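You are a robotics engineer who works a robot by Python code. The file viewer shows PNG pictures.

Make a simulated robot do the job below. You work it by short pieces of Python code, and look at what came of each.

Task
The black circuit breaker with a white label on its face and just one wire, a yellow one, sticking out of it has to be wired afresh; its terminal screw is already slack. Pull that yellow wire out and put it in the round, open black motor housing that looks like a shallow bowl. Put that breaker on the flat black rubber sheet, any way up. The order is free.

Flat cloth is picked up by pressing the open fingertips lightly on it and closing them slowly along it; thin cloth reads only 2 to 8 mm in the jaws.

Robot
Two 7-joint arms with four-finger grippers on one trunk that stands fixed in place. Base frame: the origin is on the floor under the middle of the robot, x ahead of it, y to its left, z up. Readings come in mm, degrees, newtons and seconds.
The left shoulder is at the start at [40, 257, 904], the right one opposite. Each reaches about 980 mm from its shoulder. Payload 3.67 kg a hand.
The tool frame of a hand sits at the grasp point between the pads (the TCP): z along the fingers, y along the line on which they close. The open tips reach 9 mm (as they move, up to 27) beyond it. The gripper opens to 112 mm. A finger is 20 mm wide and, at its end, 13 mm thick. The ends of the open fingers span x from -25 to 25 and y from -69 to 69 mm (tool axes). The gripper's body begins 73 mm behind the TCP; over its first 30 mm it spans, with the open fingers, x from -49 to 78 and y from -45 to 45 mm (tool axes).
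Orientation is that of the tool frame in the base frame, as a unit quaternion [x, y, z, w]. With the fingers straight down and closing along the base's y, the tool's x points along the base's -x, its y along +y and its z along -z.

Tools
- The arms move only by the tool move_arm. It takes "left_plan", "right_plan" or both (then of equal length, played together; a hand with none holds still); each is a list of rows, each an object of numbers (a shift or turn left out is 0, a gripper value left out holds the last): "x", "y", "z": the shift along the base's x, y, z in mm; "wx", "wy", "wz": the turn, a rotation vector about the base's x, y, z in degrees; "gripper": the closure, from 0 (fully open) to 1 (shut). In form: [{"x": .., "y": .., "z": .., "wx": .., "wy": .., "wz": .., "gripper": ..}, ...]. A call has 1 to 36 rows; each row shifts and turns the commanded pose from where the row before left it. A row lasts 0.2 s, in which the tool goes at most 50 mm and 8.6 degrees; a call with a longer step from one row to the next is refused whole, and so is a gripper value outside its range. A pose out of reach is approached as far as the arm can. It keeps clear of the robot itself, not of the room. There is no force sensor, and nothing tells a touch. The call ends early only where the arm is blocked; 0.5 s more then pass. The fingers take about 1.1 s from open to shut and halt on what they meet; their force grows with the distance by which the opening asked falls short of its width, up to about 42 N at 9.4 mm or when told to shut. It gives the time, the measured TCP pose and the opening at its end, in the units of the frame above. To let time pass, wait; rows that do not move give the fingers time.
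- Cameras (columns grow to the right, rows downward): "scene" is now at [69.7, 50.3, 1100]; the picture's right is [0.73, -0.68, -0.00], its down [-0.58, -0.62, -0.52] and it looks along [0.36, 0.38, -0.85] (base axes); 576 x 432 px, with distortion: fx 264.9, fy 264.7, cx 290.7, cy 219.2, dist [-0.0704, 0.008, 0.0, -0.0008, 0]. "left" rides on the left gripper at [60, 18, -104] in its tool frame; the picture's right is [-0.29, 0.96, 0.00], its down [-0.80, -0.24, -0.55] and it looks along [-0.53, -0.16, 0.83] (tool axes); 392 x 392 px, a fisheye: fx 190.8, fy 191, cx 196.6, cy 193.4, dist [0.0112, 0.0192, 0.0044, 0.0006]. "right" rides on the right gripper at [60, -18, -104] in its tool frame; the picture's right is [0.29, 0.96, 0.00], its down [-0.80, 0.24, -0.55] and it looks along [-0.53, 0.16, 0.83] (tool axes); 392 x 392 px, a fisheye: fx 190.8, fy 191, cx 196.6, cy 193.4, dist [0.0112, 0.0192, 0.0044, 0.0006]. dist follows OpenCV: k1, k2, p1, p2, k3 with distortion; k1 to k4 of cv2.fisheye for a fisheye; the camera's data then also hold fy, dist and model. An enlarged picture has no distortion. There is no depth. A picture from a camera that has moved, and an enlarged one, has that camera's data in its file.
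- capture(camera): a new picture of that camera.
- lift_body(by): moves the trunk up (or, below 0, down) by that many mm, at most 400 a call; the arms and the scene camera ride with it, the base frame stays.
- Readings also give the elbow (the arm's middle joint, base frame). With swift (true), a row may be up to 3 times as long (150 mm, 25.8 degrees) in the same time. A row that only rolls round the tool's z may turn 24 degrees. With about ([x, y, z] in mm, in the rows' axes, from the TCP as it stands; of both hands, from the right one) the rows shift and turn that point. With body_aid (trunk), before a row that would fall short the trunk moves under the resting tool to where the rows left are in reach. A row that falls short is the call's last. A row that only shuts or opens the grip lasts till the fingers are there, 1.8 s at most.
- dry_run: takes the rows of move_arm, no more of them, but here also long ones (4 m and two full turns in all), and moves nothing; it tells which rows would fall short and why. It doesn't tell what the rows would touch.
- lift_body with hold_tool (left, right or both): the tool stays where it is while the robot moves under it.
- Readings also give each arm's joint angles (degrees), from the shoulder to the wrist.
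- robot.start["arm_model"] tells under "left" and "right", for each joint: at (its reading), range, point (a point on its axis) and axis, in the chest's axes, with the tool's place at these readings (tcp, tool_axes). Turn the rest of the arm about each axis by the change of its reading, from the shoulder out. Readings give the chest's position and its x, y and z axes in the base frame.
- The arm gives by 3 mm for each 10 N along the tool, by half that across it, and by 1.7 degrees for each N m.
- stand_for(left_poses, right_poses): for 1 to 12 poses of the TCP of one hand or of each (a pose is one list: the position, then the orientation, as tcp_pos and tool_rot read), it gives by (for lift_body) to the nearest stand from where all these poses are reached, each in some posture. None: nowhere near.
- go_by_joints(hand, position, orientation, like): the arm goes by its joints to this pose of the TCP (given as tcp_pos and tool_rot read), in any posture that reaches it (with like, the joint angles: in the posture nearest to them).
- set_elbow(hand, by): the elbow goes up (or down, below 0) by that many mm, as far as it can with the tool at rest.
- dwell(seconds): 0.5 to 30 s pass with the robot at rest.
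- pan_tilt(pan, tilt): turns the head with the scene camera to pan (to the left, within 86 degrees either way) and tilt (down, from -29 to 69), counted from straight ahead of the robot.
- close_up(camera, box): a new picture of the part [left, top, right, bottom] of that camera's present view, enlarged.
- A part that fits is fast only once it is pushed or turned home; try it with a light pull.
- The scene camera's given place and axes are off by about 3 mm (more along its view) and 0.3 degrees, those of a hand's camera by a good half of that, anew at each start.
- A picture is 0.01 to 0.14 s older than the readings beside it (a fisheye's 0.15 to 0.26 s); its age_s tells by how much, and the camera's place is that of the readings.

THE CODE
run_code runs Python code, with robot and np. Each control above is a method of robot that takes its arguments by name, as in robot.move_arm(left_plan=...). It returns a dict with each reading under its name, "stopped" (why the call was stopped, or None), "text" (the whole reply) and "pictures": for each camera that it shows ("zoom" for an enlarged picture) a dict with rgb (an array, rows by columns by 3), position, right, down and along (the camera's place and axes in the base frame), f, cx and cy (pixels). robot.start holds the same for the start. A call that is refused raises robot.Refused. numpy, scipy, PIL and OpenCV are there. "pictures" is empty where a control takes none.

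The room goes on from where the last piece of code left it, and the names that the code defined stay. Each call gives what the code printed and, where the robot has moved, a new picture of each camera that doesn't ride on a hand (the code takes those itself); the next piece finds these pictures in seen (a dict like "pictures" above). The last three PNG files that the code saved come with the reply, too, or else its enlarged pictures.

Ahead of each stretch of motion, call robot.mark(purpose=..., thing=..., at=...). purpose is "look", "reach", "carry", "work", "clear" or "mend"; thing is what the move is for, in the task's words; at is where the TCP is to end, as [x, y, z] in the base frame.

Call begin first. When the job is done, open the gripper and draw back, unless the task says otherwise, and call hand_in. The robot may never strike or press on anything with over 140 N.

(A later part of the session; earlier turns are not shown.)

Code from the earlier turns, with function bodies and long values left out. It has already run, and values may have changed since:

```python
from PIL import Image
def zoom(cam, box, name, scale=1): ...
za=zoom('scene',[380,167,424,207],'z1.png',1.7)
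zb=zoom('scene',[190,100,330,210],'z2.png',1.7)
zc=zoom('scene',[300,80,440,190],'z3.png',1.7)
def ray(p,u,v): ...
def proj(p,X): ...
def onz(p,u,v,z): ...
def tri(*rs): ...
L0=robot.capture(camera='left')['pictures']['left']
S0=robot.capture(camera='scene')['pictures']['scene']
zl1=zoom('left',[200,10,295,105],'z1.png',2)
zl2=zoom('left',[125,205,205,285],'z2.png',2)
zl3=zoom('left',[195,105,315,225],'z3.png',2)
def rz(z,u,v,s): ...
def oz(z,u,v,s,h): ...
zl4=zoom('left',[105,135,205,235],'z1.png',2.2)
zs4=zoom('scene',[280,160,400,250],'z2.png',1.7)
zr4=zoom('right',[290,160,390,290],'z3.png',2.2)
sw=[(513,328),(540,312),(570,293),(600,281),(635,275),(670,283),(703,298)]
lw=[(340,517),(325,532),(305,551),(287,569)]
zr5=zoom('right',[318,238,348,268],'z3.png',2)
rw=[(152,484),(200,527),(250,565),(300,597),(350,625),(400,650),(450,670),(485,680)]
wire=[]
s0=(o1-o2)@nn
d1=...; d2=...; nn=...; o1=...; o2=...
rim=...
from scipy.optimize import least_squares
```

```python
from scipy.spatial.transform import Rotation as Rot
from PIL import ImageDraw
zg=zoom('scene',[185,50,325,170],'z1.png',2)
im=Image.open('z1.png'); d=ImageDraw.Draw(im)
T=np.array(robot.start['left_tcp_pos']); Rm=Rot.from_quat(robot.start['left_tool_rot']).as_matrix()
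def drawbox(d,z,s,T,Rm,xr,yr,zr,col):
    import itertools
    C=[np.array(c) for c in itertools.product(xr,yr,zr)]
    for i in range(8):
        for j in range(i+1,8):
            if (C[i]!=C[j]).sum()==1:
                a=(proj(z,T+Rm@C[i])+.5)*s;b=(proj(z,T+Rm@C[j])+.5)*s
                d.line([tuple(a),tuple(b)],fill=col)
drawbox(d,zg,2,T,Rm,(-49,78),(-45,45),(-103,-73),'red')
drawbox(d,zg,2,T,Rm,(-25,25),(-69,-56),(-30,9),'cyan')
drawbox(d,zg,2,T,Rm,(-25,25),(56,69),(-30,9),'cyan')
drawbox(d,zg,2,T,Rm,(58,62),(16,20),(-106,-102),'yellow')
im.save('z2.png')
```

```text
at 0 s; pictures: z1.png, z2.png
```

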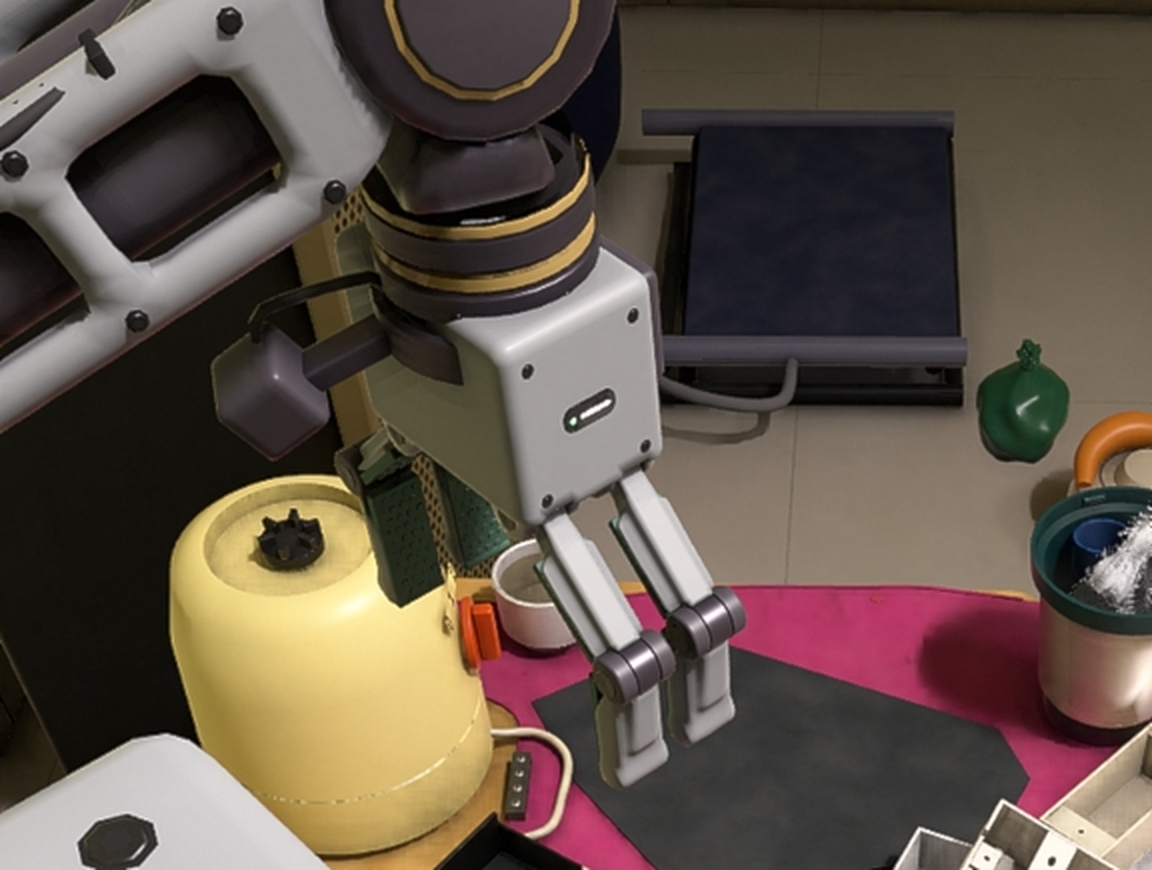

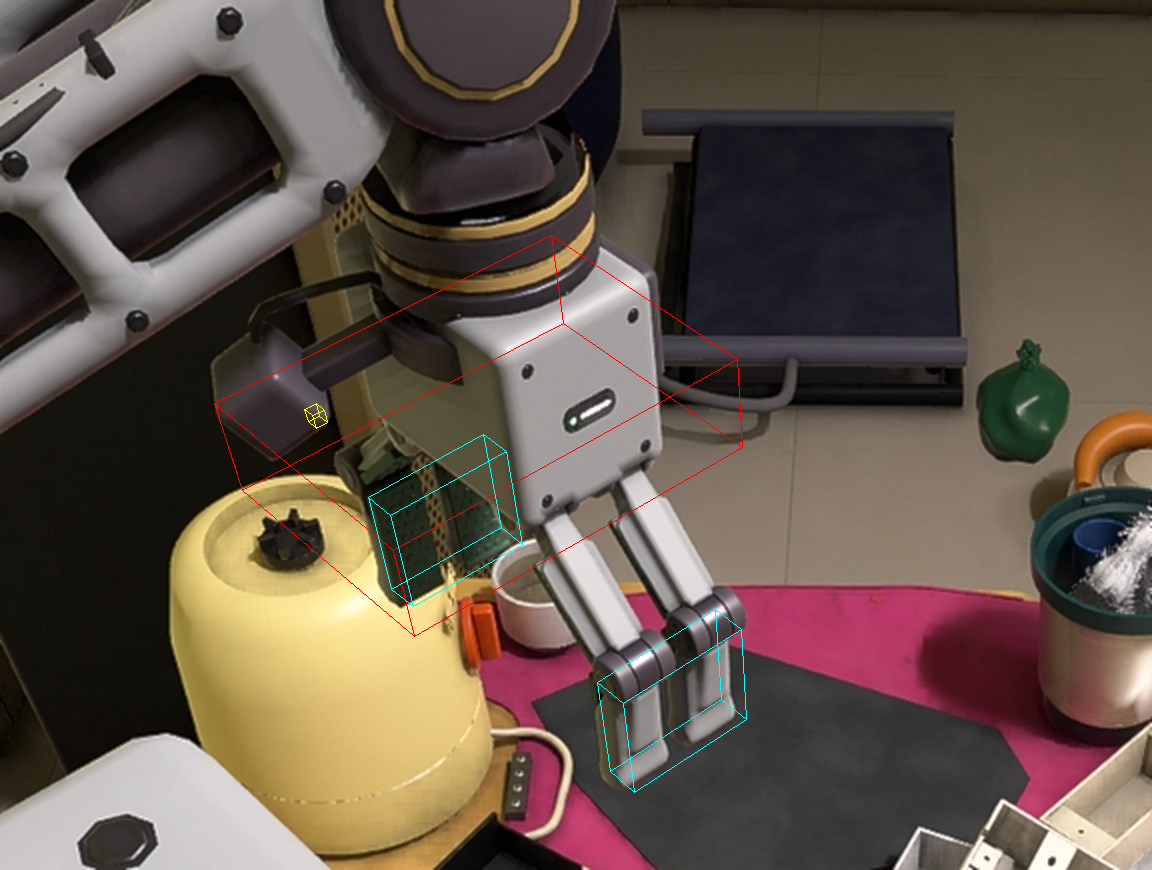

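```python
top=[oz(za,*q,1.7,372) for q in [(490,367),(386,257),(492,208),(598,320)]]
print('top',top)
print('bottom',[oz(za,*q,1.7,306) for q in [(378,573),(275,467),(472,532)]])
wv=top[1]-top[0]; print(np.linalg.norm(wv),np.degrees(np.arctan2(wv[1],wv[0])))
nv=top[2]-top[1]; print(np.linalg.norm(nv),np.degrees(np.arctan2(nv[1],nv[0])))
nv=top[3]-top[0]; print(np.linalg.norm(nv),np.degrees(np.arctan2(nv[1],nv[0])))
B0=(top[0]+top[1])/2
ang=np.radians(-19); n=np.array([np.cos(ang),np.sin(ang),0]); w=np.array([-n[1],n[0],0])
def nw(P): return np.array([(P-B0)@n,(P-B0)@w,P[2]])
lid=[(664,180),(680,140),(720,112),(770,104),(830,118),(875,155),(895,205),(880,250),(840,278),(790,286),(730,272),(685,235)]
P=np.array([oz(zs4,*q,1.7,325) for q in lid])
f=least_squares(lambda c:np.hypot(P[:,0]-c[0],P[:,1]-c[1])-c[2],[P[:,0].mean(),P[:,1].mean(),50]); print('lid',f.x,nw(np.r_[f.x[:2],325]),np.abs(f.fun).max())
print('plug',[nw(oz(za,*q,1.7,318)) for q in [(330,552),(272,618),(420,604),(490,660),(352,560)]])
print('plug2',[nw(oz(za,*q,1.7,318)) for q in [(625,627),(552,675),(680,670)]], nw(oz(za,552,600,1.7,312)))
print('wire',[nw(q) for q in wire])
print('raised',[nw(oz(za,*q,1.7,h)) for q,h in [((617,347),358),((550,462),320)]])
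print('blue tip',nw(np.array([581,310,456.])))
# gripper body corners
def toolplane(z,u,v,s,T,Rm,ax,val):
    o,d=rz(z,u,v,s); o=Rm.T@(o-T); d=Rm.T@d
    return o+d*(val-o[ax])/d[ax]
for q in [(535,522),(662,462),(505,350),(650,280)]: print(toolplane(zg,*q,2,T,Rm,1,-42))
for q in [(212,365),(275,460),(330,415),(280,328)]: print(toolplane(zg,*q,2,T,Rm,1,18))
print('knuckle',toolplane(zg,620,680,2,T,Rm,0,25),toolplane(zg,625,785,2,T,Rm,0,25))
```

```text
top [array([753.1, 206.4, 372. ]), array([761.4, 236.3, 372. ]), array([787.2, 229.3, 372. ]), array([778.3, 198.8, 372. ])]
bottom [array([752.9, 205.2, 306. ]), array([760.1, 235.9, 306. ]), array([775.8, 198.1, 306. ])]
30.996450531986735 74.49863786428085
26.718359808013023 -15.164795160641027
26.324202479048157 -16.861346133422654
lid [738.2 295.4  53.8] [-42.2  63.7 325. ] 1.732314004104758
plug [array([-13.6, -14. , 318. ]), array([-34. , -22.8, 318. ]), array([ -4.7, -32.1, 318. ]), array([ -0.3, -49.2, 318. ]), array([-10.7, -17.5, 318. ])]
plug2 [array([ 29.4, -53.6, 318. ]), array([  8.8, -57.2, 318. ]), array([ 32.8, -66.6, 318. ])] [ 24.8 -39.5 312. ]
wire [array([ 16.8,  -9.4, 376.2]), array([ 12.6, -15.6, 391. ]), array([  7.4, -22.8, 405. ]), array([  1.7, -30.4, 417.5]), array([ -4.5, -38.9, 429.4]), array([-11.1, -49.1, 441.1]), array([-17.5, -57. , 450.6]), array([-21.7, -59.4, 455.3])]
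raised [array([ 38.4, -14.5, 358. ]), array([ 39.6, -14.4, 320. ])]
blue tip [-195.5   26.4  456. ]
[ 29.2 -42.  -84.7]
[-19.4 -42.  -80.7]
[  29.6  -42.  -139.7]
[ -21.2  -42.  -138.2]
[  86.1   18.  -131.9]
[ 76.4  18.  -97.2]
[  55.6   18.  -102. ]
[  63.5   18.  -132.9]
knuckle [ 25.  -69.1 -39.5] [ 25.  -63.9   9.7]
at 0 s; pictures: none, as the robot has not moved
```

```python
ang=np.radians(-16); n=np.array([np.cos(ang),np.sin(ang),0]); w=np.array([-n[1],n[0],0]); Z=np.array([0,0,1.])
B0=np.array([760.,222.,0])
def Rypp(yaw,th):
    # tool x toward yaw when pointing down, then fingers pitched forward by th (camera on top)
    y=np.radians(yaw); t=np.radians(th); nn=np.array([np.cos(y),np.sin(y),0])
    z=nn*np.sin(t)-Z*np.cos(t); x=nn*np.cos(t)+Z*np.sin(t)
    return np.c_[x,np.cross(z,x),z]
state={k:robot.start[k] for k in robot.start if k!='pictures'}
def pose(h): return np.array(state[h+'_tcp_pos'],float), Rot.from_quat(state[h+'_tool_rot']).as_matrix()
def rows_from(poses,grips=None):
    rows=[]
    for i in range(1,len(poses)):
        dp=poses[i][0]-poses[i-1][0]; rv=np.degrees(Rot.from_matrix(poses[i][1]@poses[i-1][1].T).as_rotvec())
        r=dict(x=float(dp[0]),y=float(dp[1]),z=float(dp[2]),wx=float(rv[0]),wy=float(rv[1]),wz=float(rv[2]))
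        if grips is not None and grips[i-1] is not None: r['gripper']=float(grips[i-1])
        rows.append(r)
    return rows
def lim(rows): return max(np.linalg.norm([r['x'],r['y'],r['z']]) for r in rows), max(np.linalg.norm([r['wx'],r['wy'],r['wz']]) for r in rows)
def bez(P,t):
    P=[np.array(p,float) for p in P]
    while len(P)>1: P=[a*(1-t)+b*t for a,b in zip(P[:-1],P[1:])]
    return P[0]
def ease(N,r=3):
    v=np.array([min(1,(i+1)/(r+.5),(N-i)/(r+.5)) for i in range(N)]); return np.r_[0,np.cumsum(v)/v.sum()]
TH=43
Rg=Rypp(-16,TH); Pg=B0-11*n+366*Z
Ppre=Pg-120*Rg[:,2]
print(Pg,Ppre)
P0,Rs=pose('left')
def approach(y0,N=26):
    ps=[]
    for t in ease(N,2):
        ps.append((bez([P0,P0+[90,-60,10],Ppre-130*Rg[:,2]+[0,0,25],Ppre],t),Rypp(y0+(-16-y0)*t,TH*t)))
    return ps
for y0 in (180,-180):
    ps=approach(y0,28); ps+= [(Pg-d*Rg[:,2],Rg) for d in (80,40,0)]
    rows=rows_from(ps); print(lim(rows))
    r=robot.dry_run(left_plan=rows); print(y0,r['text']); print({k:v for k,v in r.items() if k not in('text','pictures')})
```

```text
[749.4 225.  366. ] [670.8 247.6 453.8]
(np.float64(40.00000000000004), np.float64(7.600566587337559))
180 left hand would fall short: row 23, 24, 25, 26, 27, 28, 29, 30, 31 (row 23: joint 1, 2 at its end (1 is at the shoulder); short by 11.0 mm and 4.0 degrees; another posture of the arm reaches the last pose; with body_aid the robot looks for a place from which the rows are in reach)
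{'stopped': None, 'left hand would fall short': 'row 23, 24, 25, 26, 27, 28, 29, 30, 31 (row 23: joint 1, 2 at its end (1 is at the shoulder); short by 11.0 mm and 4.0 degrees; another posture of the arm reaches the last pose; with body_aid the robot looks for a place from which the rows are in reach)'}
(np.float64(40.00000000000004), np.float64(6.421900069826668))
-180 left hand would fall short: row 25, 26, 27, 28, 29, 30, 31 (row 25: joint 1, 2 at its end (1 is at the shoulder); short by 9.0 mm and 3.0 degrees; another posture of the arm reaches the last pose; with body_aid the robot looks for a place from which the rows are in reach)
{'stopped': None, 'left hand would fall short': 'row 25, 26, 27, 28, 29, 30, 31 (row 25: joint 1, 2 at its end (1 is at the shoulder); short by 9.0 mm and 3.0 degrees; another posture of the arm reaches the last pose; with body_aid the robot looks for a place from which the rows are in reach)'}
at 0 s; pictures: scene
```

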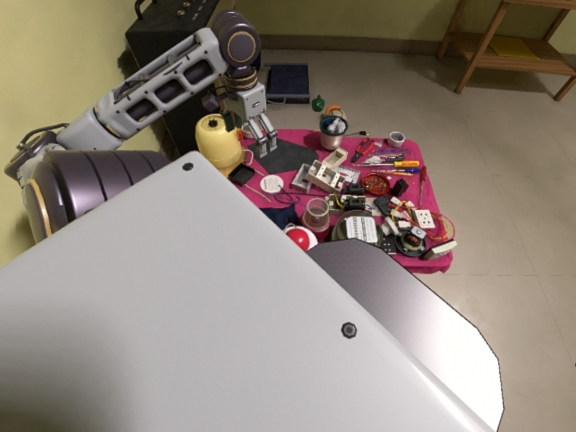

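```python
AM=robot.start['arm_model']
CH=np.array(robot.start['chest position']); CA=np.array(robot.start['chest axes']).T
def fk(h,q,full=False,ch=None):
    m=AM[h]; R=np.eye(3); t=np.zeros(3); pts=[]; axs=[]
    for i in range(7):
        p=np.array(m['point'][i]); a=np.array(m['axis'][i]); a=a/np.linalg.norm(a)
        pts.append(R@p+t); axs.append(R@a)
        Ri=Rot.from_rotvec(a*np.radians(q[i]-m['at'][i])).as_matrix()
        t=R@(p-Ri@p)+t; R=R@Ri
    c=CH if ch is None else ch
    P=CA@(R@np.array(m['tcp'])+t)+c; Rt=CA@R@np.array(m['tool_axes']).T
    if full: return P,Rt,[CA@p+c for p in pts],[CA@a for a in axs]
    return P,Rt
def ik(h,P,R,q0,wreg=0.02,margin=3):
    rg=np.array(AM[h]['range']); q0=np.clip(np.array(q0,float),rg[:,0]+margin+.01,rg[:,1]-margin-.01)
    def f(q):
        p,r=fk(h,q); return np.r_[p-P,5*np.degrees(Rot.from_matrix(r@R.T).as_rotvec()),wreg*(q-q0)]
    s=least_squares(f,q0,bounds=(rg[:,0]+margin,rg[:,1]-margin),max_nfev=60)
    return s.x,np.linalg.norm(s.fun[:6])
qL=np.array(state['left_joint angles']); print(fk('left',qL))
for y0 in (180,-180):
    q=qL.copy(); ps=approach(y0,28)+[(Pg-d*Rg[:,2],Rg) for d in (80,40,0)]
    for i,(P,R) in enumerate(ps):
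        q,e=ik('left',P,R,q)
        if i%3==0 or i==len(ps)-1: print(i,q,round(e,1),fk('left',q,True)[2][3])
rng=np.random.default_rng(0); rg=np.array(AM['left']['range'])
for k in range(25):
    q,e=ik('left',Pg,Rg,rng.uniform(rg[:,0],rg[:,1]))
    if e<1: print('sol',q,fk('left',q,True)[2][3])
```

```text
(array([342.3, 483.6, 665.1]), array([[-1.,  0.,  0.],
       [ 0.,  1.,  0.],
       [-0.,  0., -1.]]))
0 [ -34.5   60.5   43.6  129.7   74.2 -108.9   18.2] 0.0 [-28.  573.5 764.5]
3 [ -32.1   70.8   36.9  126.3   79.2 -105.6    7.9] 0.0 [  9.8 594.8 808. ]
6 [-33.6  91.2  29.1 122.1  87.6 -94.1  -5.8] 0.0 [ 75.9 607.6 907.7]
9 [-43.5 110.   31.6 118.4  91.8 -83.8 -20.2] 0.0 [153.5 580.9 984. ]
12 [-51.6 123.   34.8 115.3  89.1 -77.8 -33.4] 0.0 [ 218.2  541.3 1011.9]
15 [-57.5 132.6  36.2 112.9  81.8 -71.7 -45. ] 0.0 [ 266.1  502.3 1017.8]
18 [-62.  139.4  35.6 110.8  70.7 -63.8 -55. ] 0.0 [ 298.6  470.8 1011.8]
21 [-63.  144.   30.  109.7  56.7 -50.2 -61.9] 10.7 [ 314.3  449.9 1012.7]
24 [-63.  144.   23.8 108.3  36.8 -33.8 -65.1] 37.0 [ 313.3  452.4 1010.4]
27 [-63.  144.   18.2 104.8   6.6 -18.8 -54.2] 69.0 [ 312.3  454.8 1008.6]
30 [-63.  144.   17.5 101.6   0.  -13.4 -50.1] 151.5 [ 312.2  455.1 1008.4]
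31 [-63.  144.   17.5 100.6   0.  -12.2 -50.1] 190.4 [ 312.2  455.1 1008.4]
0 [ -34.5   60.5   43.6  129.7   74.2 -108.9   18.2] 0.0 [-28.  573.5 764.5]
3 [ -29.7   69.    35.7  125.6   79.6 -106.7   36.9] 0.0 [  8.9 591.4 797. ]
6 [-26.2  85.2  24.4 118.8  92.6 -94.7  59.4] 0.0 [ 59.1 607.9 876.9]
9 [-36.1 102.1  24.8 111.8 108.3 -78.5  75.3] 0.0 [114.8 597.2 957.4]
12 [-45.9 110.9  28.3 105.9 119.1 -66.9  88.8] 0.0 [159.9 579.3 981.2]
15 [-53.8 116.3  31.  101.8 126.8 -54.7 101.9] 0.0 [193.9 564.2 982.6]
18 [-60.4 120.8  32.2  99.7 131.5 -39.9 115.8] 0.0 [222.8 549.4 976.6]
21 [-63.  130.   26.3  98.7 141.7 -19.7 126.6] 0.0 [263.9 516.5 985.9]
24 [-63.  144.   16.5 100.  125.2   3.9 169. ] 14.9 [ 312.   455.6 1008.1]
27 [-63.  144.   15.6 103.1 161.   14.8 146.5] 68.3 [ 311.8  456.  1007.8]
30 [-63.  144.   15.8 100.9 161.   12.7 148.4] 152.4 [ 311.8  455.9 1007.9]
31 [-63.  144.   16.  100.1 161.   11.5 148.5] 191.1 [ 311.8  455.8 1008. ]
sol [  82.4   21.8 -144.    61.7    3.2  -10.2  -54.9] [366.7 369.2 834.3]
sol [ 23.9   7.1  -9.4  61.7  21.5 -42.6 163.5] [210.4 294.5 597.6]
sol [  26.3   15.3  -23.2   61.7 -152.6   39.5   -5.9] [218.2 337.1 610.6]
sol [  23.5    3.7   -4.1   61.7 -161.    43.7  -20.6] [209.  276.8 595.2]
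sol [  47.4   32.7  -73.4   61.7   40.5  -26.2 -150.7] [276.  420.3 699.5]
sol [  49.1   33.1  -76.7   61.7 -139.2   25.3   31.7] [280.3 422.  706.1]
sol [  36.1   27.5  -50.6   61.7 -143.7   32.3   13.6] [246.9 396.7 655.3]
sol [  34.5   26.2  -46.8   61.7   35.3  -33.3 -169. ] [242.4 390.6 648.2]
sol [  70.    31.1 -115.8   61.7 -144.3   15.1   67.8] [331.8 413.2 783. ]
sol [  82.4  -19.9  144.    61.7  142.5   30.9 -117.3] [370.2 154.9 833.7]
sol [  34.5   26.2  -46.8   61.7   35.3  -33.3 -169. ] [242.4 390.5 648.2]
sol [ 82.3 -20.  143.7  61.7 -37.4 -31.   62.9] [369.9 154.2 833.2]
sol [  72.1   30.2 -120.1   61.7 -146.8   14.1   73.9] [337.4 408.8 791.4]
at 0 s; pictures: none, as the robot has not moved
```

```python
def track(h,ps,q0,show=3,**kw):
    q=np.array(q0,float); out=[]
    for i,(P,R) in enumerate(ps):
        q,e=ik(h,P,R,q,**kw); out.append((q,e))
        if show and (i%show==0 or i==len(ps)-1): print(i,P,q,round(e,1),'elb',fk(h,q,True)[2][3])
    return out
def approach2(y0,N,C1,C2,pw=1.0,yw=1.0):
    ps=[]
    for t in ease(N,2):
        tp=1-(1-t)**pw; ty=t**yw
        Rr=Rot.from_rotvec(-w*np.radians(TH*tp)).as_matrix()@Rypp(y0+(-16-y0)*ty,0)
        ps.append((bez([P0,C1,C2,Ppre],t),Rr))
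    return ps
tail=[(Pg-d*Rg[:,2],Rg) for d in (80,40,0)]
for y0 in (180,-180):
  for pw,C1 in ((1,P0+[90,-60,-60]),(2,P0+[150,-20,-60]),(3,P0+[200,0,-100])):
    ps=approach2(y0,30,C1,Ppre-130*Rg[:,2]+[0,0,25],pw)+tail
    rows=rows_from(ps); print(y0,pw,lim(rows))
    track('left',ps,qL,show=8)
    print(robot.dry_run(left_plan=rows)['text'])
zs5=zoom('scene',[270,215,330,260],'z1.png',1.5)
zl5=zoom('left',[50,90,135,175],'z2.png',2)
```

```text
180 1 (np.float64(40.00000000000004), np.float64(7.065346281415704))
0 [343.5 484.  664.1] [ -34.5   60.5   43.6  129.7   74.2 -108.9   18.2] 0.0 elb [-28.  573.5 764.5]
8 [421.8 424.2 622.3] [-31.8  72.3  28.2 127.7  72.9 -84.7 -21.6] 0.0 elb [ 15.2 595.9 810.5]
16 [521.6 342.3 575. ] [-47.1 111.5  22.7 120.3  74.  -40.5 -51.5] 0.0 elb [163.1 578.8 978.2]
24 [618.  272.5 511.4] [-63.  140.7  21.6 106.   33.5 -18.5 -49.1] 0.0 elb [ 302.5  469.7 1004.3]
32 [723.2 232.6 395.3] [-63.  144.   17.5 101.6   0.  -13.4 -50.1] 151.5 elb [ 312.2  455.1 1008.4]
33 [749.4 225.  366. ] [-63.  144.   17.5 100.6   0.  -12.2 -50.1] 190.4 elb [ 312.2  455.1 1008.4]
every row is in reach
180 2 (np.float64(40.00000000000004), np.float64(7.464884912061912))
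0 [343.5 484.  664.1] [ -34.5   60.5   43.6  129.7   74.2 -108.9   18.2] 0.0 elb [-28.  573.5 764.5]
8 [447.2 441.2 622.3] [-31.6  67.1  29.7 125.8  69.7 -79.1 -26.8] 0.0 elb [ -0.1 586.6 785.8]
16 [542.4 356.2 575. ] [  1.2  70.  -14.4 120.3  55.  -57.3 -68.3] 0.0 elb [ 73.8 584.  777. ]
24 [622.9 275.8 511.4] [  21.3   54.3  -39.   107.    37.4  -50.  -117.5] 0.0 elb [143.7 529.9 706.8]
32 [723.2 232.6 395.3] [  36.5   36.   -56.2   73.6   35.   -34.9 -156.4] 0.0 elb [232.8 441.5 673.9]
33 [749.4 225.  366. ] [  39.6   29.7  -58.    61.7   38.   -30.3 -161.4] 0.0 elb [256.1 406.6 669.3]
every row is in reach
180 3 (np.float64(40.00000000000004), np.float64(7.983221775186034))
0 [343.5 484.  664.1] [ -34.5   60.5   43.6  129.7   74.2 -108.9   18.2] 0.0 elb [-28.  573.5 764.5]
8 [468.4 449.6 605.3] [-31.   64.2  27.3 123.4  66.8 -71.8 -30.1] 0.0 elb [ -7.4 579.5 769.9]
16 [559.7 363.1 561.1] [ -1.6  67.  -13.  117.5  51.6 -51.2 -70.6] 0.0 elb [ 67.3 577.2 759.3]
24 [627.1 277.4 508.1] [  20.6   53.8  -38.6  106.1   36.6  -48.3 -117.8] 0.0 elb [142.2 528.2 703.6]
32 [723.2 232.6 395.3] [  36.4   36.   -56.    73.6   35.   -34.9 -156.6] 0.0 elb [232.4 441.1 673.3]
33 [749.4 225.  366. ] [  39.4   29.6  -57.7   61.7   37.9  -30.4 -161.5] 0.0 elb [255.8 406.3 668.8]
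every row is in reach
-180 1 (np.float64(40.00000000000004), np.float64(5.96967915522303))
0 [343.5 484.  664.1] [ -34.5   60.5   43.6  129.7   74.2 -108.9   18.2] 0.0 elb [-28.  573.5 764.5]
8 [421.8 424.2 622.3] [-21.6  64.2  21.9 127.7  67.9 -92.2  67. ] 0.0 elb [ 15.2 578.1 760.9]
16 [521.6 342.3 575. ] [  2.9  49.1  -5.5 120.3  48.3 -85.4 114.5] 0.0 elb [ 83.5 520.2 673.8]
24 [618.  272.5 511.4] [  8.5  25.2  -9.7 106.   27.6 -73.5 150.2] 0.0 elb [118.9 401.4 592.3]
32 [723.2 232.6 395.3] [ 18.2   8.1  -7.3  73.6  20.1 -48.9 164.9] 0.0 elb [178.9 301.6 583. ]
33 [749.4 225.  366. ] [ 23.8   6.3  -8.2  61.7  20.9 -42.9 162.6] 0.0 elb [210.  290.5 597. ]
every row is in reach
-180 2 (np.float64(40.00000000000004), np.float64(6.437745433317348))
0 [343.5 484.  664.1] [ -34.5   60.5   43.6  129.7   74.2 -108.9   18.2] 0.0 elb [-28.  573.5 764.5]
8 [447.2 441.2 622.3] [-21.7  58.3  24.7 125.8  64.3 -87.3  60.9] 0.0 elb [  2.9 562.6 732.3]
16 [542.4 356.2 575. ] [ -3.7  41.    3.3 120.3  43.4 -77.1 106. ] 0.0 elb [ 54.8 488.5 638.7]
24 [622.9 275.8 511.4] [  4.3  16.2  -2.  106.9  23.8 -68.9 140.9] 0.0 elb [ 97.3 353.6 569.8]
32 [723.2 232.6 395.3] [ 17.8   1.5   0.7  73.6  16.2 -50.7 157.7] 0.0 elb [177.8 265.9 579.6]
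33 [749.4 225.  366. ] [ 23.4   0.8   0.3  61.7  16.9 -44.5 155.9] 0.0 elb [208.9 261.8 594.5]
every row is in reach
-180 3 (np.float64(40.00000000000004), np.float64(7.032410517876651))
0 [343.5 484.  664.1] [ -34.5   60.5   43.6  129.7   74.2 -108.9   18.2] 0.0 elb [-28.  573.5 764.5]
8 [468.4 449.6 605.3] [-20.8  53.1  23.7 123.4  60.5 -81.6  56.1] 0.0 elb [ -3.9 545.5 706.4]
16 [559.7 363.1 561.1] [ -4.5  33.3   6.4 117.5  40.  -73.1  98.5] 0.0 elb [ 48.6 452.5 610.8]
24 [627.1 277.4 508.1] [  4.1   9.5   2.4 106.1  21.2 -69.2 134.3] 0.0 elb [ 97.  315.9 561.1]
32 [723.2 232.6 395.3] [ 18.1  -3.2   6.4  73.6  13.4 -51.7 152.6] 0.0 elb [179.2 240.7 580.4]
33 [749.4 225.  366. ] [ 23.6  -3.    6.3  61.7  14.  -45.4 151.3] 0.0 elb [209.8 241.6 595.3]
every row is in reach
at 0 s; pictures: scene, z1.png, z2.png
```

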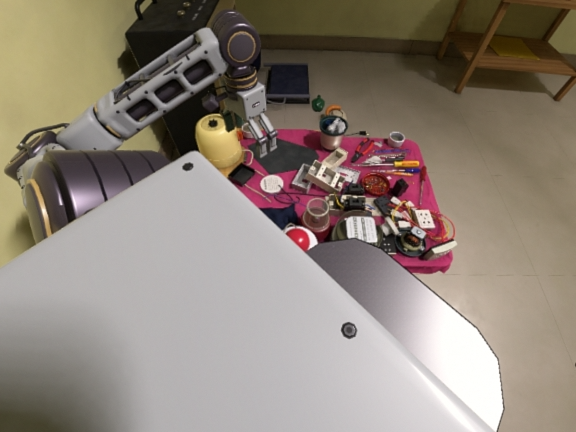

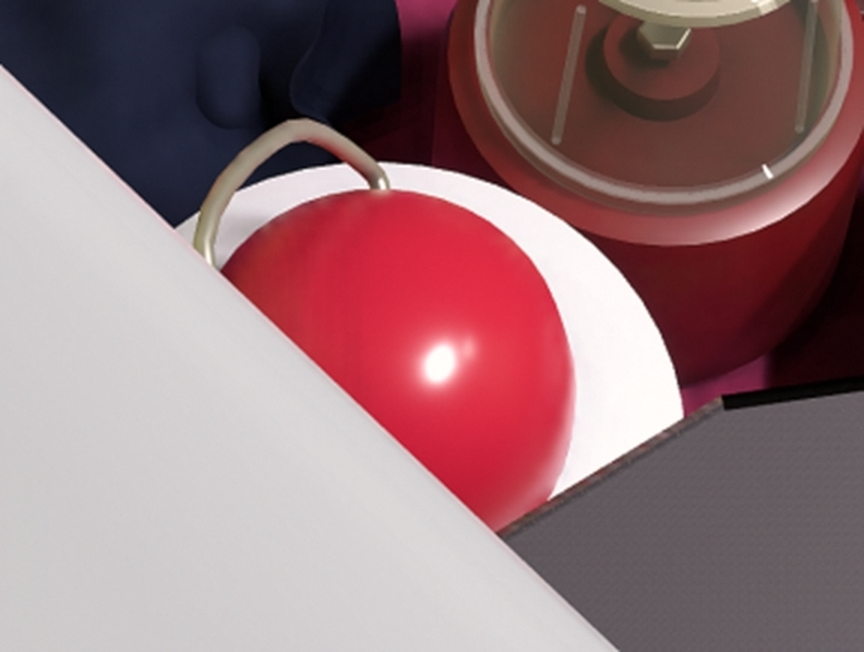

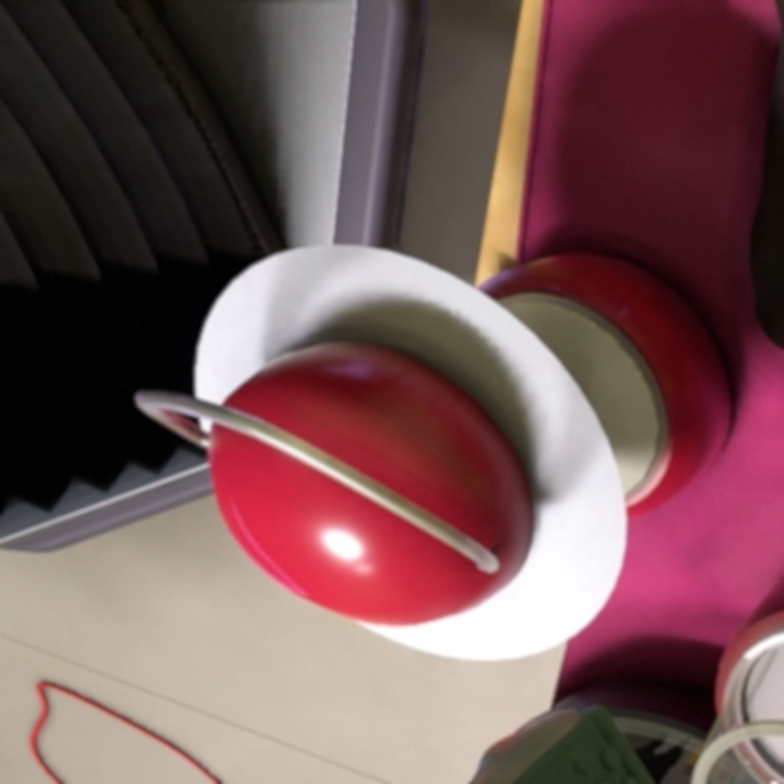

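```python
print('handle end',tri(rz(zs5,380,185,1.5),rz(zl5,492,565,2)))
hs=[(380,185),(350,150),(300,130),(250,160),(212,205),(203,250)]
hl=[(492,565),(420,520),(350,478),(280,437),(210,410),(145,402)]
for a in hs:
    best=None
    for i in range(len(hl)-1):
        for t in np.linspace(0,1,21):
            b=np.array(hl[i])*(1-t)+np.array(hl[i+1])*t
            X,e=tri(rz(zs5,*a,1.5),rz(zl5,*b,2))
            if best is None or abs(e[0]-1.5)<best[0]: best=(abs(e[0]-1.5),b,X)
    print(a,best)
print('ball',tri(rz(zs5,385,372,1.5),rz(zl5,370,484,2)))
print('blender top',tri(ray(S0,213.5,123),ray(L0,857/900*392,279/900*392)))
print('steel jar',tri(rz(zc,240,322,1.7),rz(zr4,595,660,2.2)))
print('white box corner',tri(rz(zs4,286,6,1.7),rz(zl3,200,692,2)), tri(rz(zs4,189,41,1.7),rz(zl3,268,595,2)))
```

```text
handle end (array([325.4, 300.5, 474.5]), [2.3244251245185845, 2.3244251245187115])
(380, 185) (0.033389492635632845, array([448.8, 538. ]), array([318.2, 297.8, 482.4]))
(350, 150) (0.06516340497897688, array([441.6, 533.5]), array([315.6, 303.3, 491.5]))
(300, 130) (0.005577113030974967, array([402.5, 509.5]), array([306.6, 307.2, 504.4]))
(250, 160) (0.0073097636156493895, array([325.5, 463.6]), array([291.9, 304.5, 514.4]))
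(212, 205) (0.004657084600349526, array([227.5, 416.8]), array([277.4, 298.4, 523.7]))
(203, 250) (0.05480254391859618, array([238. , 420.8]), array([275.8, 295.3, 516.5]))
ball (array([299.7, 274.8, 465.2]), [0.04146276703887087, 0.04146276703885647])
blender top (array([426.6, 871.7, 434.6]), [0.20487566794808998, 0.20487566794791723])
steel jar (array([777.7, 562.1, 411.4]), [0.5027044034310302, 0.5027044034308086])
white box corner (array([612.8, 498.9, 384.4]), [1.9705125071053127, 1.9705125071052345]) (array([598.3, 544.1, 338. ]), [2.9576314907941805, 2.9576314907941117])
at 0 s; pictures: none, as the robot has not moved
```

```python
wnw=np.array([(9,-9.4,372),(7.6,-15.6,396),(2.4,-22.8,410),(-3.3,-30.4,422.5),(-9.5,-38.9,434.4),(-16,-49,446),(-26.7,-59.4,460)])
Wworld=np.array([B0+a*n+b*w+c*Z for a,b,c in wnw])
Wt=(Wworld-Pg)@Rg
print(Wt)
def boxes(side,op):
    s=1 if side=='left' else -1; h=op/2
    return [((-25,25),(h,h+15),(-30,27)),((-25,25),(-h-15,-h),(-30,27)),
            ((-25,25),(min(h,14),max(h+17,33)),(-80,-30)),((-25,25),(-max(h+17,33),-min(h,14)),(-80,-30)),
            ((-35,33),(-45,45),(-145,-75)),((-49,-30),(-25,25),(-145,-85)),
            ((45,88),tuple(sorted((s*0,s*38))),(-140,-90)),((-45,45),(-45,45),(-270,-145))]
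def samp(bx,st=6):
    out=[]
    for b in bx:
        g=np.meshgrid(*[np.linspace(a,c,max(2,int((c-a)/st)+1)) for a,c in b],indexing='ij')
        out.append(np.stack(g,-1).reshape(-1,3))
    return np.vstack(out)
def dbox(P,bx):
    return np.min([np.linalg.norm(np.maximum(0,np.maximum(np.array(b)[:,0]-P,P-np.array(b)[:,1])),axis=1) for b in bx],axis=0)
def clear(PL,RL,opL,PR,RR,opR):
    S=samp(boxes('right',opR))@RR.T+PR
    return dbox((S-PL)@RL,boxes('left',opL)).min()
def unit(v): return np.array(v,float)/np.linalg.norm(v)
def rightpose(PL,RL,psi,sg,depth=14):
    W=Wt@RL.T+PL
    c=unit(W[6]-W[3]); mid=(W[4]+W[5])/2+3*c
    u=RL[:,0]; z0=-unit(u-c*(u@c))
    z=Rot.from_rotvec(c*np.radians(psi)).apply(z0); x=sg*c
    return mid-depth*z,np.c_[x,np.cross(z,x),z]
qR=np.array(state['right_joint angles'])
qg=np.array([39.6,29.7,-58,61.7,38,-30.3,-161.4])
for yaw in (-30,-50,-70):
    PL=np.array([560,70,540.]); RL=Rypp(yaw,TH)
    ps=[(Pg+(PL-Pg)*t,Rypp(-16+(yaw+16)*t,TH)) for t in np.linspace(0,1,10)]
    o=track('left',ps,qg,show=0); print('yaw',yaw,'L',o[-1][0],o[-1][1],fk('left',o[-1][0],True)[2][3])
    for psi in (-90,-60,-30,0,30,60):
        for sg in (1,-1):
            PR,RR=rightpose(PL,RL,psi,sg)
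            if RR[1,2]<0 or RR[0,2]<-0.5: continue
            P1,R1=pose('right'); rv=Rot.from_matrix(RR@R1.T).as_rotvec()
            o=track('right',[(P1+(PR-P1)*t,Rot.from_rotvec(rv*t).as_matrix()@R1) for t in np.linspace(0,1,10)],qR,show=0)
            print('  ',psi,sg,'z',np.round(RR[:,2]*100),'clr',round(clear(PL,RL,31,PR,RR,26),1),'rot',round(np.degrees(np.linalg.norm(rv))),o[-1][0],round(o[-1][1],1))
```

```text
[[ 18.7   9.4   9.3]
 [ 34.1  15.6  -9.3]
 [ 39.8  22.8 -23. ]
 [ 44.2  30.4 -36.1]
 [ 47.7  38.9 -49. ]
 [ 50.9  49.  -61.9]
 [ 52.6  59.4 -79.5]]
yaw -30 L [  32.2   42.8  -56.8  116.4   27.3  -59.  -145.8] 0.0006216648929891621 [202.2 475.3 680. ]
   -90 1 z [ 9. 91. 41.] clr 0.0 rot 123 [  16.5   19.9  -34.9   80.8  -33.4   62.  -150.1] 0.0
   -90 -1 z [ 9. 91. 41.] clr 0.0 rot 150 [  51.    35.7  -85.9   78.1 -161.   -60.3 -169. ] 52.8
   -60 1 z [-30.  95.   6.] clr 0.0 rot 97 [  34.    21.8  -42.1   72.5  -48.8   78.7 -137.4] 0.0
   -60 -1 z [-30.  95.   6.] clr 0.0 rot 161 [  78.9   28.8 -116.8   71.2 -161.   -70.2 -169. ] 18.6
yaw -50 L [  46.1   50.2  -69.1  112.2   52.3  -44.3 -169. ] 0.0029933543837834444 [226.5 507.2 740.4]
   -90 1 z [39. 82. 41.] clr 0.0 rot 129 [   2.4   17.1  -30.2   94.7  -34.1   42.2 -162.1] 0.0
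   -90 -1 z [39. 82. 41.] clr 0.0 rot 141 [  41.2   42.   -73.8   93.  -161.   -39.2 -169. ] 116.1
   -60 1 z [  5. 100.   6.] clr 0.0 rot 103 [  20.8   28.9  -39.4   92.9  -51.5   51.9 -135.5] 0.0
   -60 -1 z [  5. 100.   6.] clr 0.0 rot 148 [  73.3   41.4 -106.4   91.4 -161.   -43.  -169. ] 47.8
   -30 1 z [-31.  90. -30.] clr 0.0 rot 77 [  39.4   26.1  -46.5   83.3  -65.3   75.3 -120.7] 0.0
   -30 -1 z [-31.  90. -30.] clr 0.0 rot 157 [  97.9   26.1 -133.5   83.3 -161.   -56.1 -167. ] 0.0
yaw -70 L [ 109.1   35.2 -144.   108.5   78.6   -1.5 -169. ] 24.877855475916796 [330.2 443.2 977.1]
   -90 1 z [65. 64. 41.] clr 0.0 rot 137 [ -14.    -4.1  -19.2  101.3  -52.8   35.7 -169. ] 0.0
   -90 -1 z [65. 64. 41.] clr 0.0 rot 132 [  33.8   44.9  -63.7  105.1 -161.   -17.4 -169. ] 183.2
   -60 1 z [38. 92.  6.] clr 0.0 rot 111 [   9.9   30.3  -39.2  107.   -60.8   25.2 -132.4] 0.0
   -60 -1 z [38. 92.  6.] clr 0.0 rot 135 [  63.5   47.9  -93.2  106.2 -161.   -16.2 -169. ] 85.6
   -30 1 z [  1.  96. -30.] clr 0.0 rot 86 [  30.6   33.7  -46.5  101.   -75.3   50.7 -105.8] 0.0
   -30 -1 z [  1.  96. -30.] clr 0.0 rot 141 [  92.6   38.5 -123.8  101.  -158.6  -27.8 -169. ] 0.0
   0 1 z [-36.  73. -58.] clr 0.0 rot 64 [  47.5   23.2  -51.3   84.9  -79.1   82.6 -100.3] 0.0
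   0 -1 z [-36.  73. -58.] clr 0.0 rot 150 [ 110.9   14.1 -144.    85.1 -161.   -52.5 -151. ] 10.7
at 0 s; pictures: none, as the robot has not moved
```

```python
def boxes(side,op):
    s=1 if side=='left' else -1; h=op/2
    return [((-25,25),(h,h+14),(-14,26)),((-25,25),(-h-14,-h),(-14,26)),
            ((-26,26),(h,h+20),(-34,-14)),((-26,26),(-h-20,-h),(-34,-14)),
            ((-25,25),(min(h,14),max(h+17,33)),(-80,-34)),((-25,25),(-max(h+17,33),-min(h,14)),(-80,-34)),
            ((-33,31),(-44,44),(-145,-77)),((-49,-30),(-25,25),(-145,-85)),
            ((48,88),tuple(sorted((s*0,s*36))),(-138,-93)),((-45,45),(-45,45),(-270,-145))]
obst={'blue':np.array([[581,310,456],[572,312,420.]]),'jar':np.array([[436+35*np.cos(a),323+35*np.sin(a),442] for a in np.linspace(0,6.28,12)]),
      'lantern':np.array([[277,298,528],[306,307,508],[300,275,510.]]),'wire':Wworld,'meter':np.array([[560,200,420.],[520,240,420]]),'4w':np.array([[581,274,392.]])}
ps=approach2(180,28,P0+[150,-20,-55],Ppre-130*Rg[:,2]+[0,0,25],2)
for k,v in obst.items(): print(k,np.array([dbox((v-P)@R,boxes('left',60)).min() for P,R in ps+tail])[::2].round())
gr=[min(0.5,max(0,(i-8)/16*0.5)) for i in range(28)]
rowsA=rows_from(ps,gr); print(lim(rowsA))
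print(robot.dry_run(left_plan=rows_from(ps+tail))['text'])
PL=np.array([560,70,540.]); RL=Rypp(-45,TH)
ext=[(Pg+[0,0,40],Rg)]+[(Pg+[0,0,40]+(PL-Pg-[0,0,40])*t,Rypp(-16-29*t,TH)) for t in (0.5,1)]
print(robot.dry_run(left_plan=rows_from(ps+tail+ext))['text'])
```

```text
blue [309. 292. 265. 238. 209. 179. 148. 117.  86.  55.  27.  26.  33.  44.
  30.  28.]
jar [221. 210. 192. 174. 154. 135. 119. 105.  97. 101. 105. 116. 112. 113.
 115. 119.]
lantern [184. 182. 177. 175. 177. 182. 182. 186. 190. 184. 183. 186. 191. 193.
 186. 210.]
wire [475. 458. 430. 402. 371. 330. 289. 249. 211. 175. 142. 110.  76.  45.
  35.  16.]
meter [332. 318. 293. 268. 241. 213. 186. 159. 136. 118. 111. 106.  94.  79.
  71.  62.]
4w [365. 350. 324. 298. 270. 241. 211. 181. 151. 122.  98.  82.  81.  87.
  88.  62.]
(np.float64(18.447610211982898), np.float64(8.024681011069562))
every row is in reach
every row is in reach
at 0 s; pictures: scene
```

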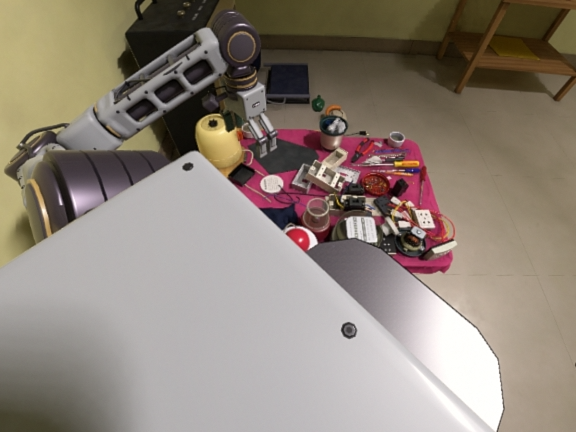

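```python
ps=approach2(180,28,P0+[150,-20,-60],Ppre-120*Rg[:,2]+[0,0,45],2)
print('blue',min(dbox((obst['blue']-P)@R,boxes('left',60)).min() for P,R in ps))
rowsA=rows_from(ps,gr)
t=robot.dry_run(left_plan=rows_from(ps+tail+ext))['text']; print(t,lim(rowsA))
def upd(r):
    for k,v in r.items():
        if k not in('pictures','text'): state[k]=v
    print(r['text']); return r
if 'every row' in t:
    robot.mark(purpose='reach',thing='black circuit breaker with the yellow wire',at=[float(v) for v in Pg])
    r=upd(robot.move_arm(left_plan=rowsA))
    L1=robot.capture(camera='left')['pictures']['left']
    Image.fromarray(L1['rgb']).resize((900,900),Image.LANCZOS).save('left.png')
    print(proj(L1,B0+372*Z),proj(L1,Wworld[-1]))
```

```text
blue 27.384592630710106
every row is in reach (np.float64(18.460888718623035), np.float64(8.024681011069562))
clock: 6.1
left_tcp_pos: [642.2, 262.6, 498.3]
left_tool_rot: [0.931, 0.056, 0.34, 0.118]
left_gripper_width: 55.9
left_joint angles: [-66.1, 146.3, 18.8, 103.2, 0.6, -21.5, -26.5]
left_elbow: [330.4, 443.9, 997.9]
left hand out of reach, approached as far as the arm can: row 25 (row 25: joint 1, 2 at its end (1 is at the shoulder); short by 16.0 mm and 7.0 degrees)
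right_tcp_pos: [463.8, -365.4, 611.6]
right_tool_rot: [0.0, 1.0, 0.0, -0.001]
right_gripper_width: 111.8
right_joint angles: [44.5, 75.9, -50.6, 118.6, -101.4, 90.1, -141.0]
right_elbow: [131.8, -593.6, 841.5]
left joints allow a turn about the tool's z of: [150.0, -200.0]
trunk travel left (down, up): [-25.0, 489.0]
chest position: [4.7, -0.1, 904.9]
chest axes: [[1.0, 0.0, -0.0041], [0.0001, 1.0, 0.0006], [0.0041, -0.0006, 1.0]]
head pan, tilt: [47.0, 58.4]
[200.8 117.9] [263.2 105.3]
at 6 s; pictures: scene, left.png
```

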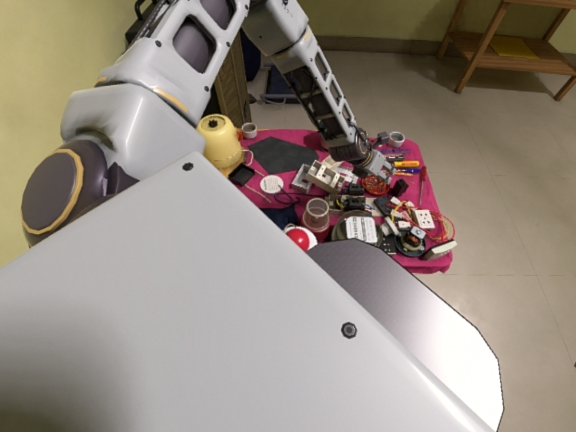

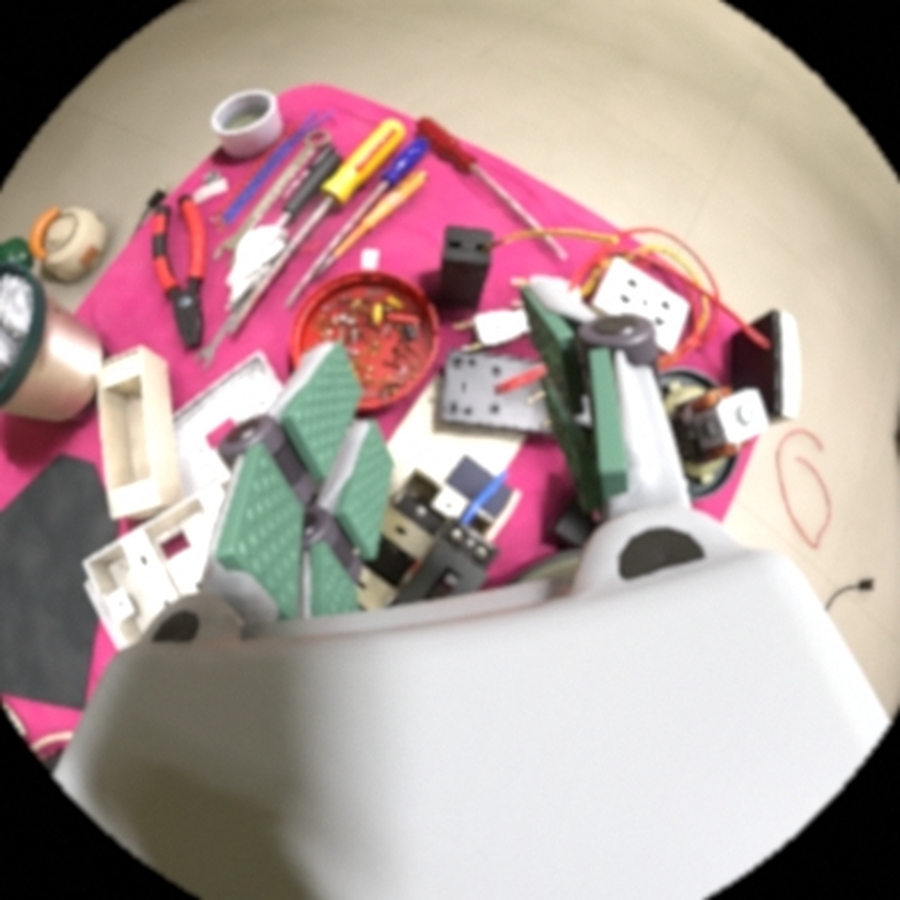

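```python
CH=np.array(state['chest position']); CA=np.array(state['chest axes']).T
qc=np.array(state['left_joint angles']); Pc,Rc=pose('left'); print(fk('left',qc)[0],Pc)
def segd(P,A,B):
    t=np.clip((P-A)@(B-A)/((B-A)@(B-A)),0,1); return np.linalg.norm(P-A-t*(B-A))
for back in (120,160,220):
  for qq in ([30,45,-50,95,35,-45,-150],[55,45,-85,95,45,-35,-120],[80,35,-125,95,35,-20,-70],[30,45,-50,95,-145,45,30],[60,45,-90,95,-135,35,50]):
    Pt=Pg-back*Rg[:,2]
    q,e=ik('left',Pt,Rg,qq)
    tr=[fk('left',qc+(q-qc)*t) for t in np.linspace(0,1,21)]
    print(back,q,round(e,1),'elb',fk('left',q,True)[2][3],'dev',round(max(segd(p,Pc,Pt) for p,_ in tr)),'zmin',round(min(p[2] for p,_ in tr)),'mid',tr[10][0])
z1=zoom('left',[175,85,280,160],'z1.png',2.6)
z2=zoom('left',[180,92,230,142],'z2.png',2.4)
```

```text
[642.  263.2 499.9] [642.2 262.6 498.3]
120 [  29.6   46.4  -50.1   93.1   33.   -42.4 -151.5] 0.0 elb [188.7 493.6 689.8] dev 438 zmin 429 mid [564.  688.  567.7]
120 [  56.9   53.4  -87.2   93.1   32.8  -33.2 -128.5] 0.0 elb [240.4 519.1 778.8] dev 473 zmin 423 mid [529.1 712.  554.4]
120 [  91.8   44.3 -134.7   93.1   18.9  -23.1  -86.5] 0.0 elb [310.5 485.2 891.5] dev 495 zmin 380 mid [480.  686.4 473.9]
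120 [  29.6   46.4  -50.1   93.1 -147.    42.4   28.5] 0.0 elb [188.7 493.7 689.8] dev 313 zmin 425 mid [567.  562.7 543.8]
120 [  57.9   53.4  -88.4   93.1 -147.3   32.9   52.3] 0.0 elb [242.1 519.2 781.6] dev 370 zmin 415 mid [538.  608.2 536. ]
160 [  27.5   51.7  -48.4  101.2   33.4  -45.  -148.7] 0.0 elb [170.2 517.4 706.1] dev 408 zmin 461 mid [568.  655.5 577.2]
160 [  57.2   59.   -86.2  101.2   32.8  -36.  -127.8] 0.0 elb [218.9 540.9 794.9] dev 451 zmin 457 mid [534.  688.4 572.8]
160 [  96.9   49.4 -136.8  101.2   20.2  -25.7  -89. ] 0.0 elb [288.7 508.8 912.2] dev 480 zmin 418 mid [485.4 671.2 498.6]
160 [  27.5   51.8  -48.4  101.3 -146.6   45.    31.3] 0.0 elb [170.2 517.4 706.1] dev 280 zmin 454 mid [559.8 525.4 549.2]
160 [  58.8   59.   -88.1  101.2 -147.3   35.6   53.2] 0.0 elb [221.1 541.  798.9] dev 345 zmin 447 mid [534.2 579.8 549.5]
220 [  24.9   60.3  -46.   112.3   35.1  -47.6 -144.5] 0.0 elb [144.4 550.  739.2] dev 350 zmin 500 mid [571.4 609.2 591.2]
220 [  58.    67.2  -84.7  112.3   34.2  -39.4 -127.5] 0.0 elb [184.5 567.8 820.7] dev 405 zmin 500 mid [537.8 655.7 598.3]
220 [ 105.3   57.5 -140.4  112.3   23.7  -29.   -94.9] 0.0 elb [248.  541.4 936.5] dev 448 zmin 469 mid [487.5 655.  535.2]
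220 [  24.9   60.3  -46.   112.4 -144.9   47.6   35.5] 0.0 elb [144.3 550.1 739.2] dev 220 zmin 496 mid [547.3 475.8 559.3]
220 [  60.5   67.3  -87.6  112.3 -146.    38.9   53.7] 0.0 elb [187.1 567.9 825.8] dev 295 zmin 491 mid [526.2 542.9 569.5]
at 6 s; pictures: z1.png, z2.png
```

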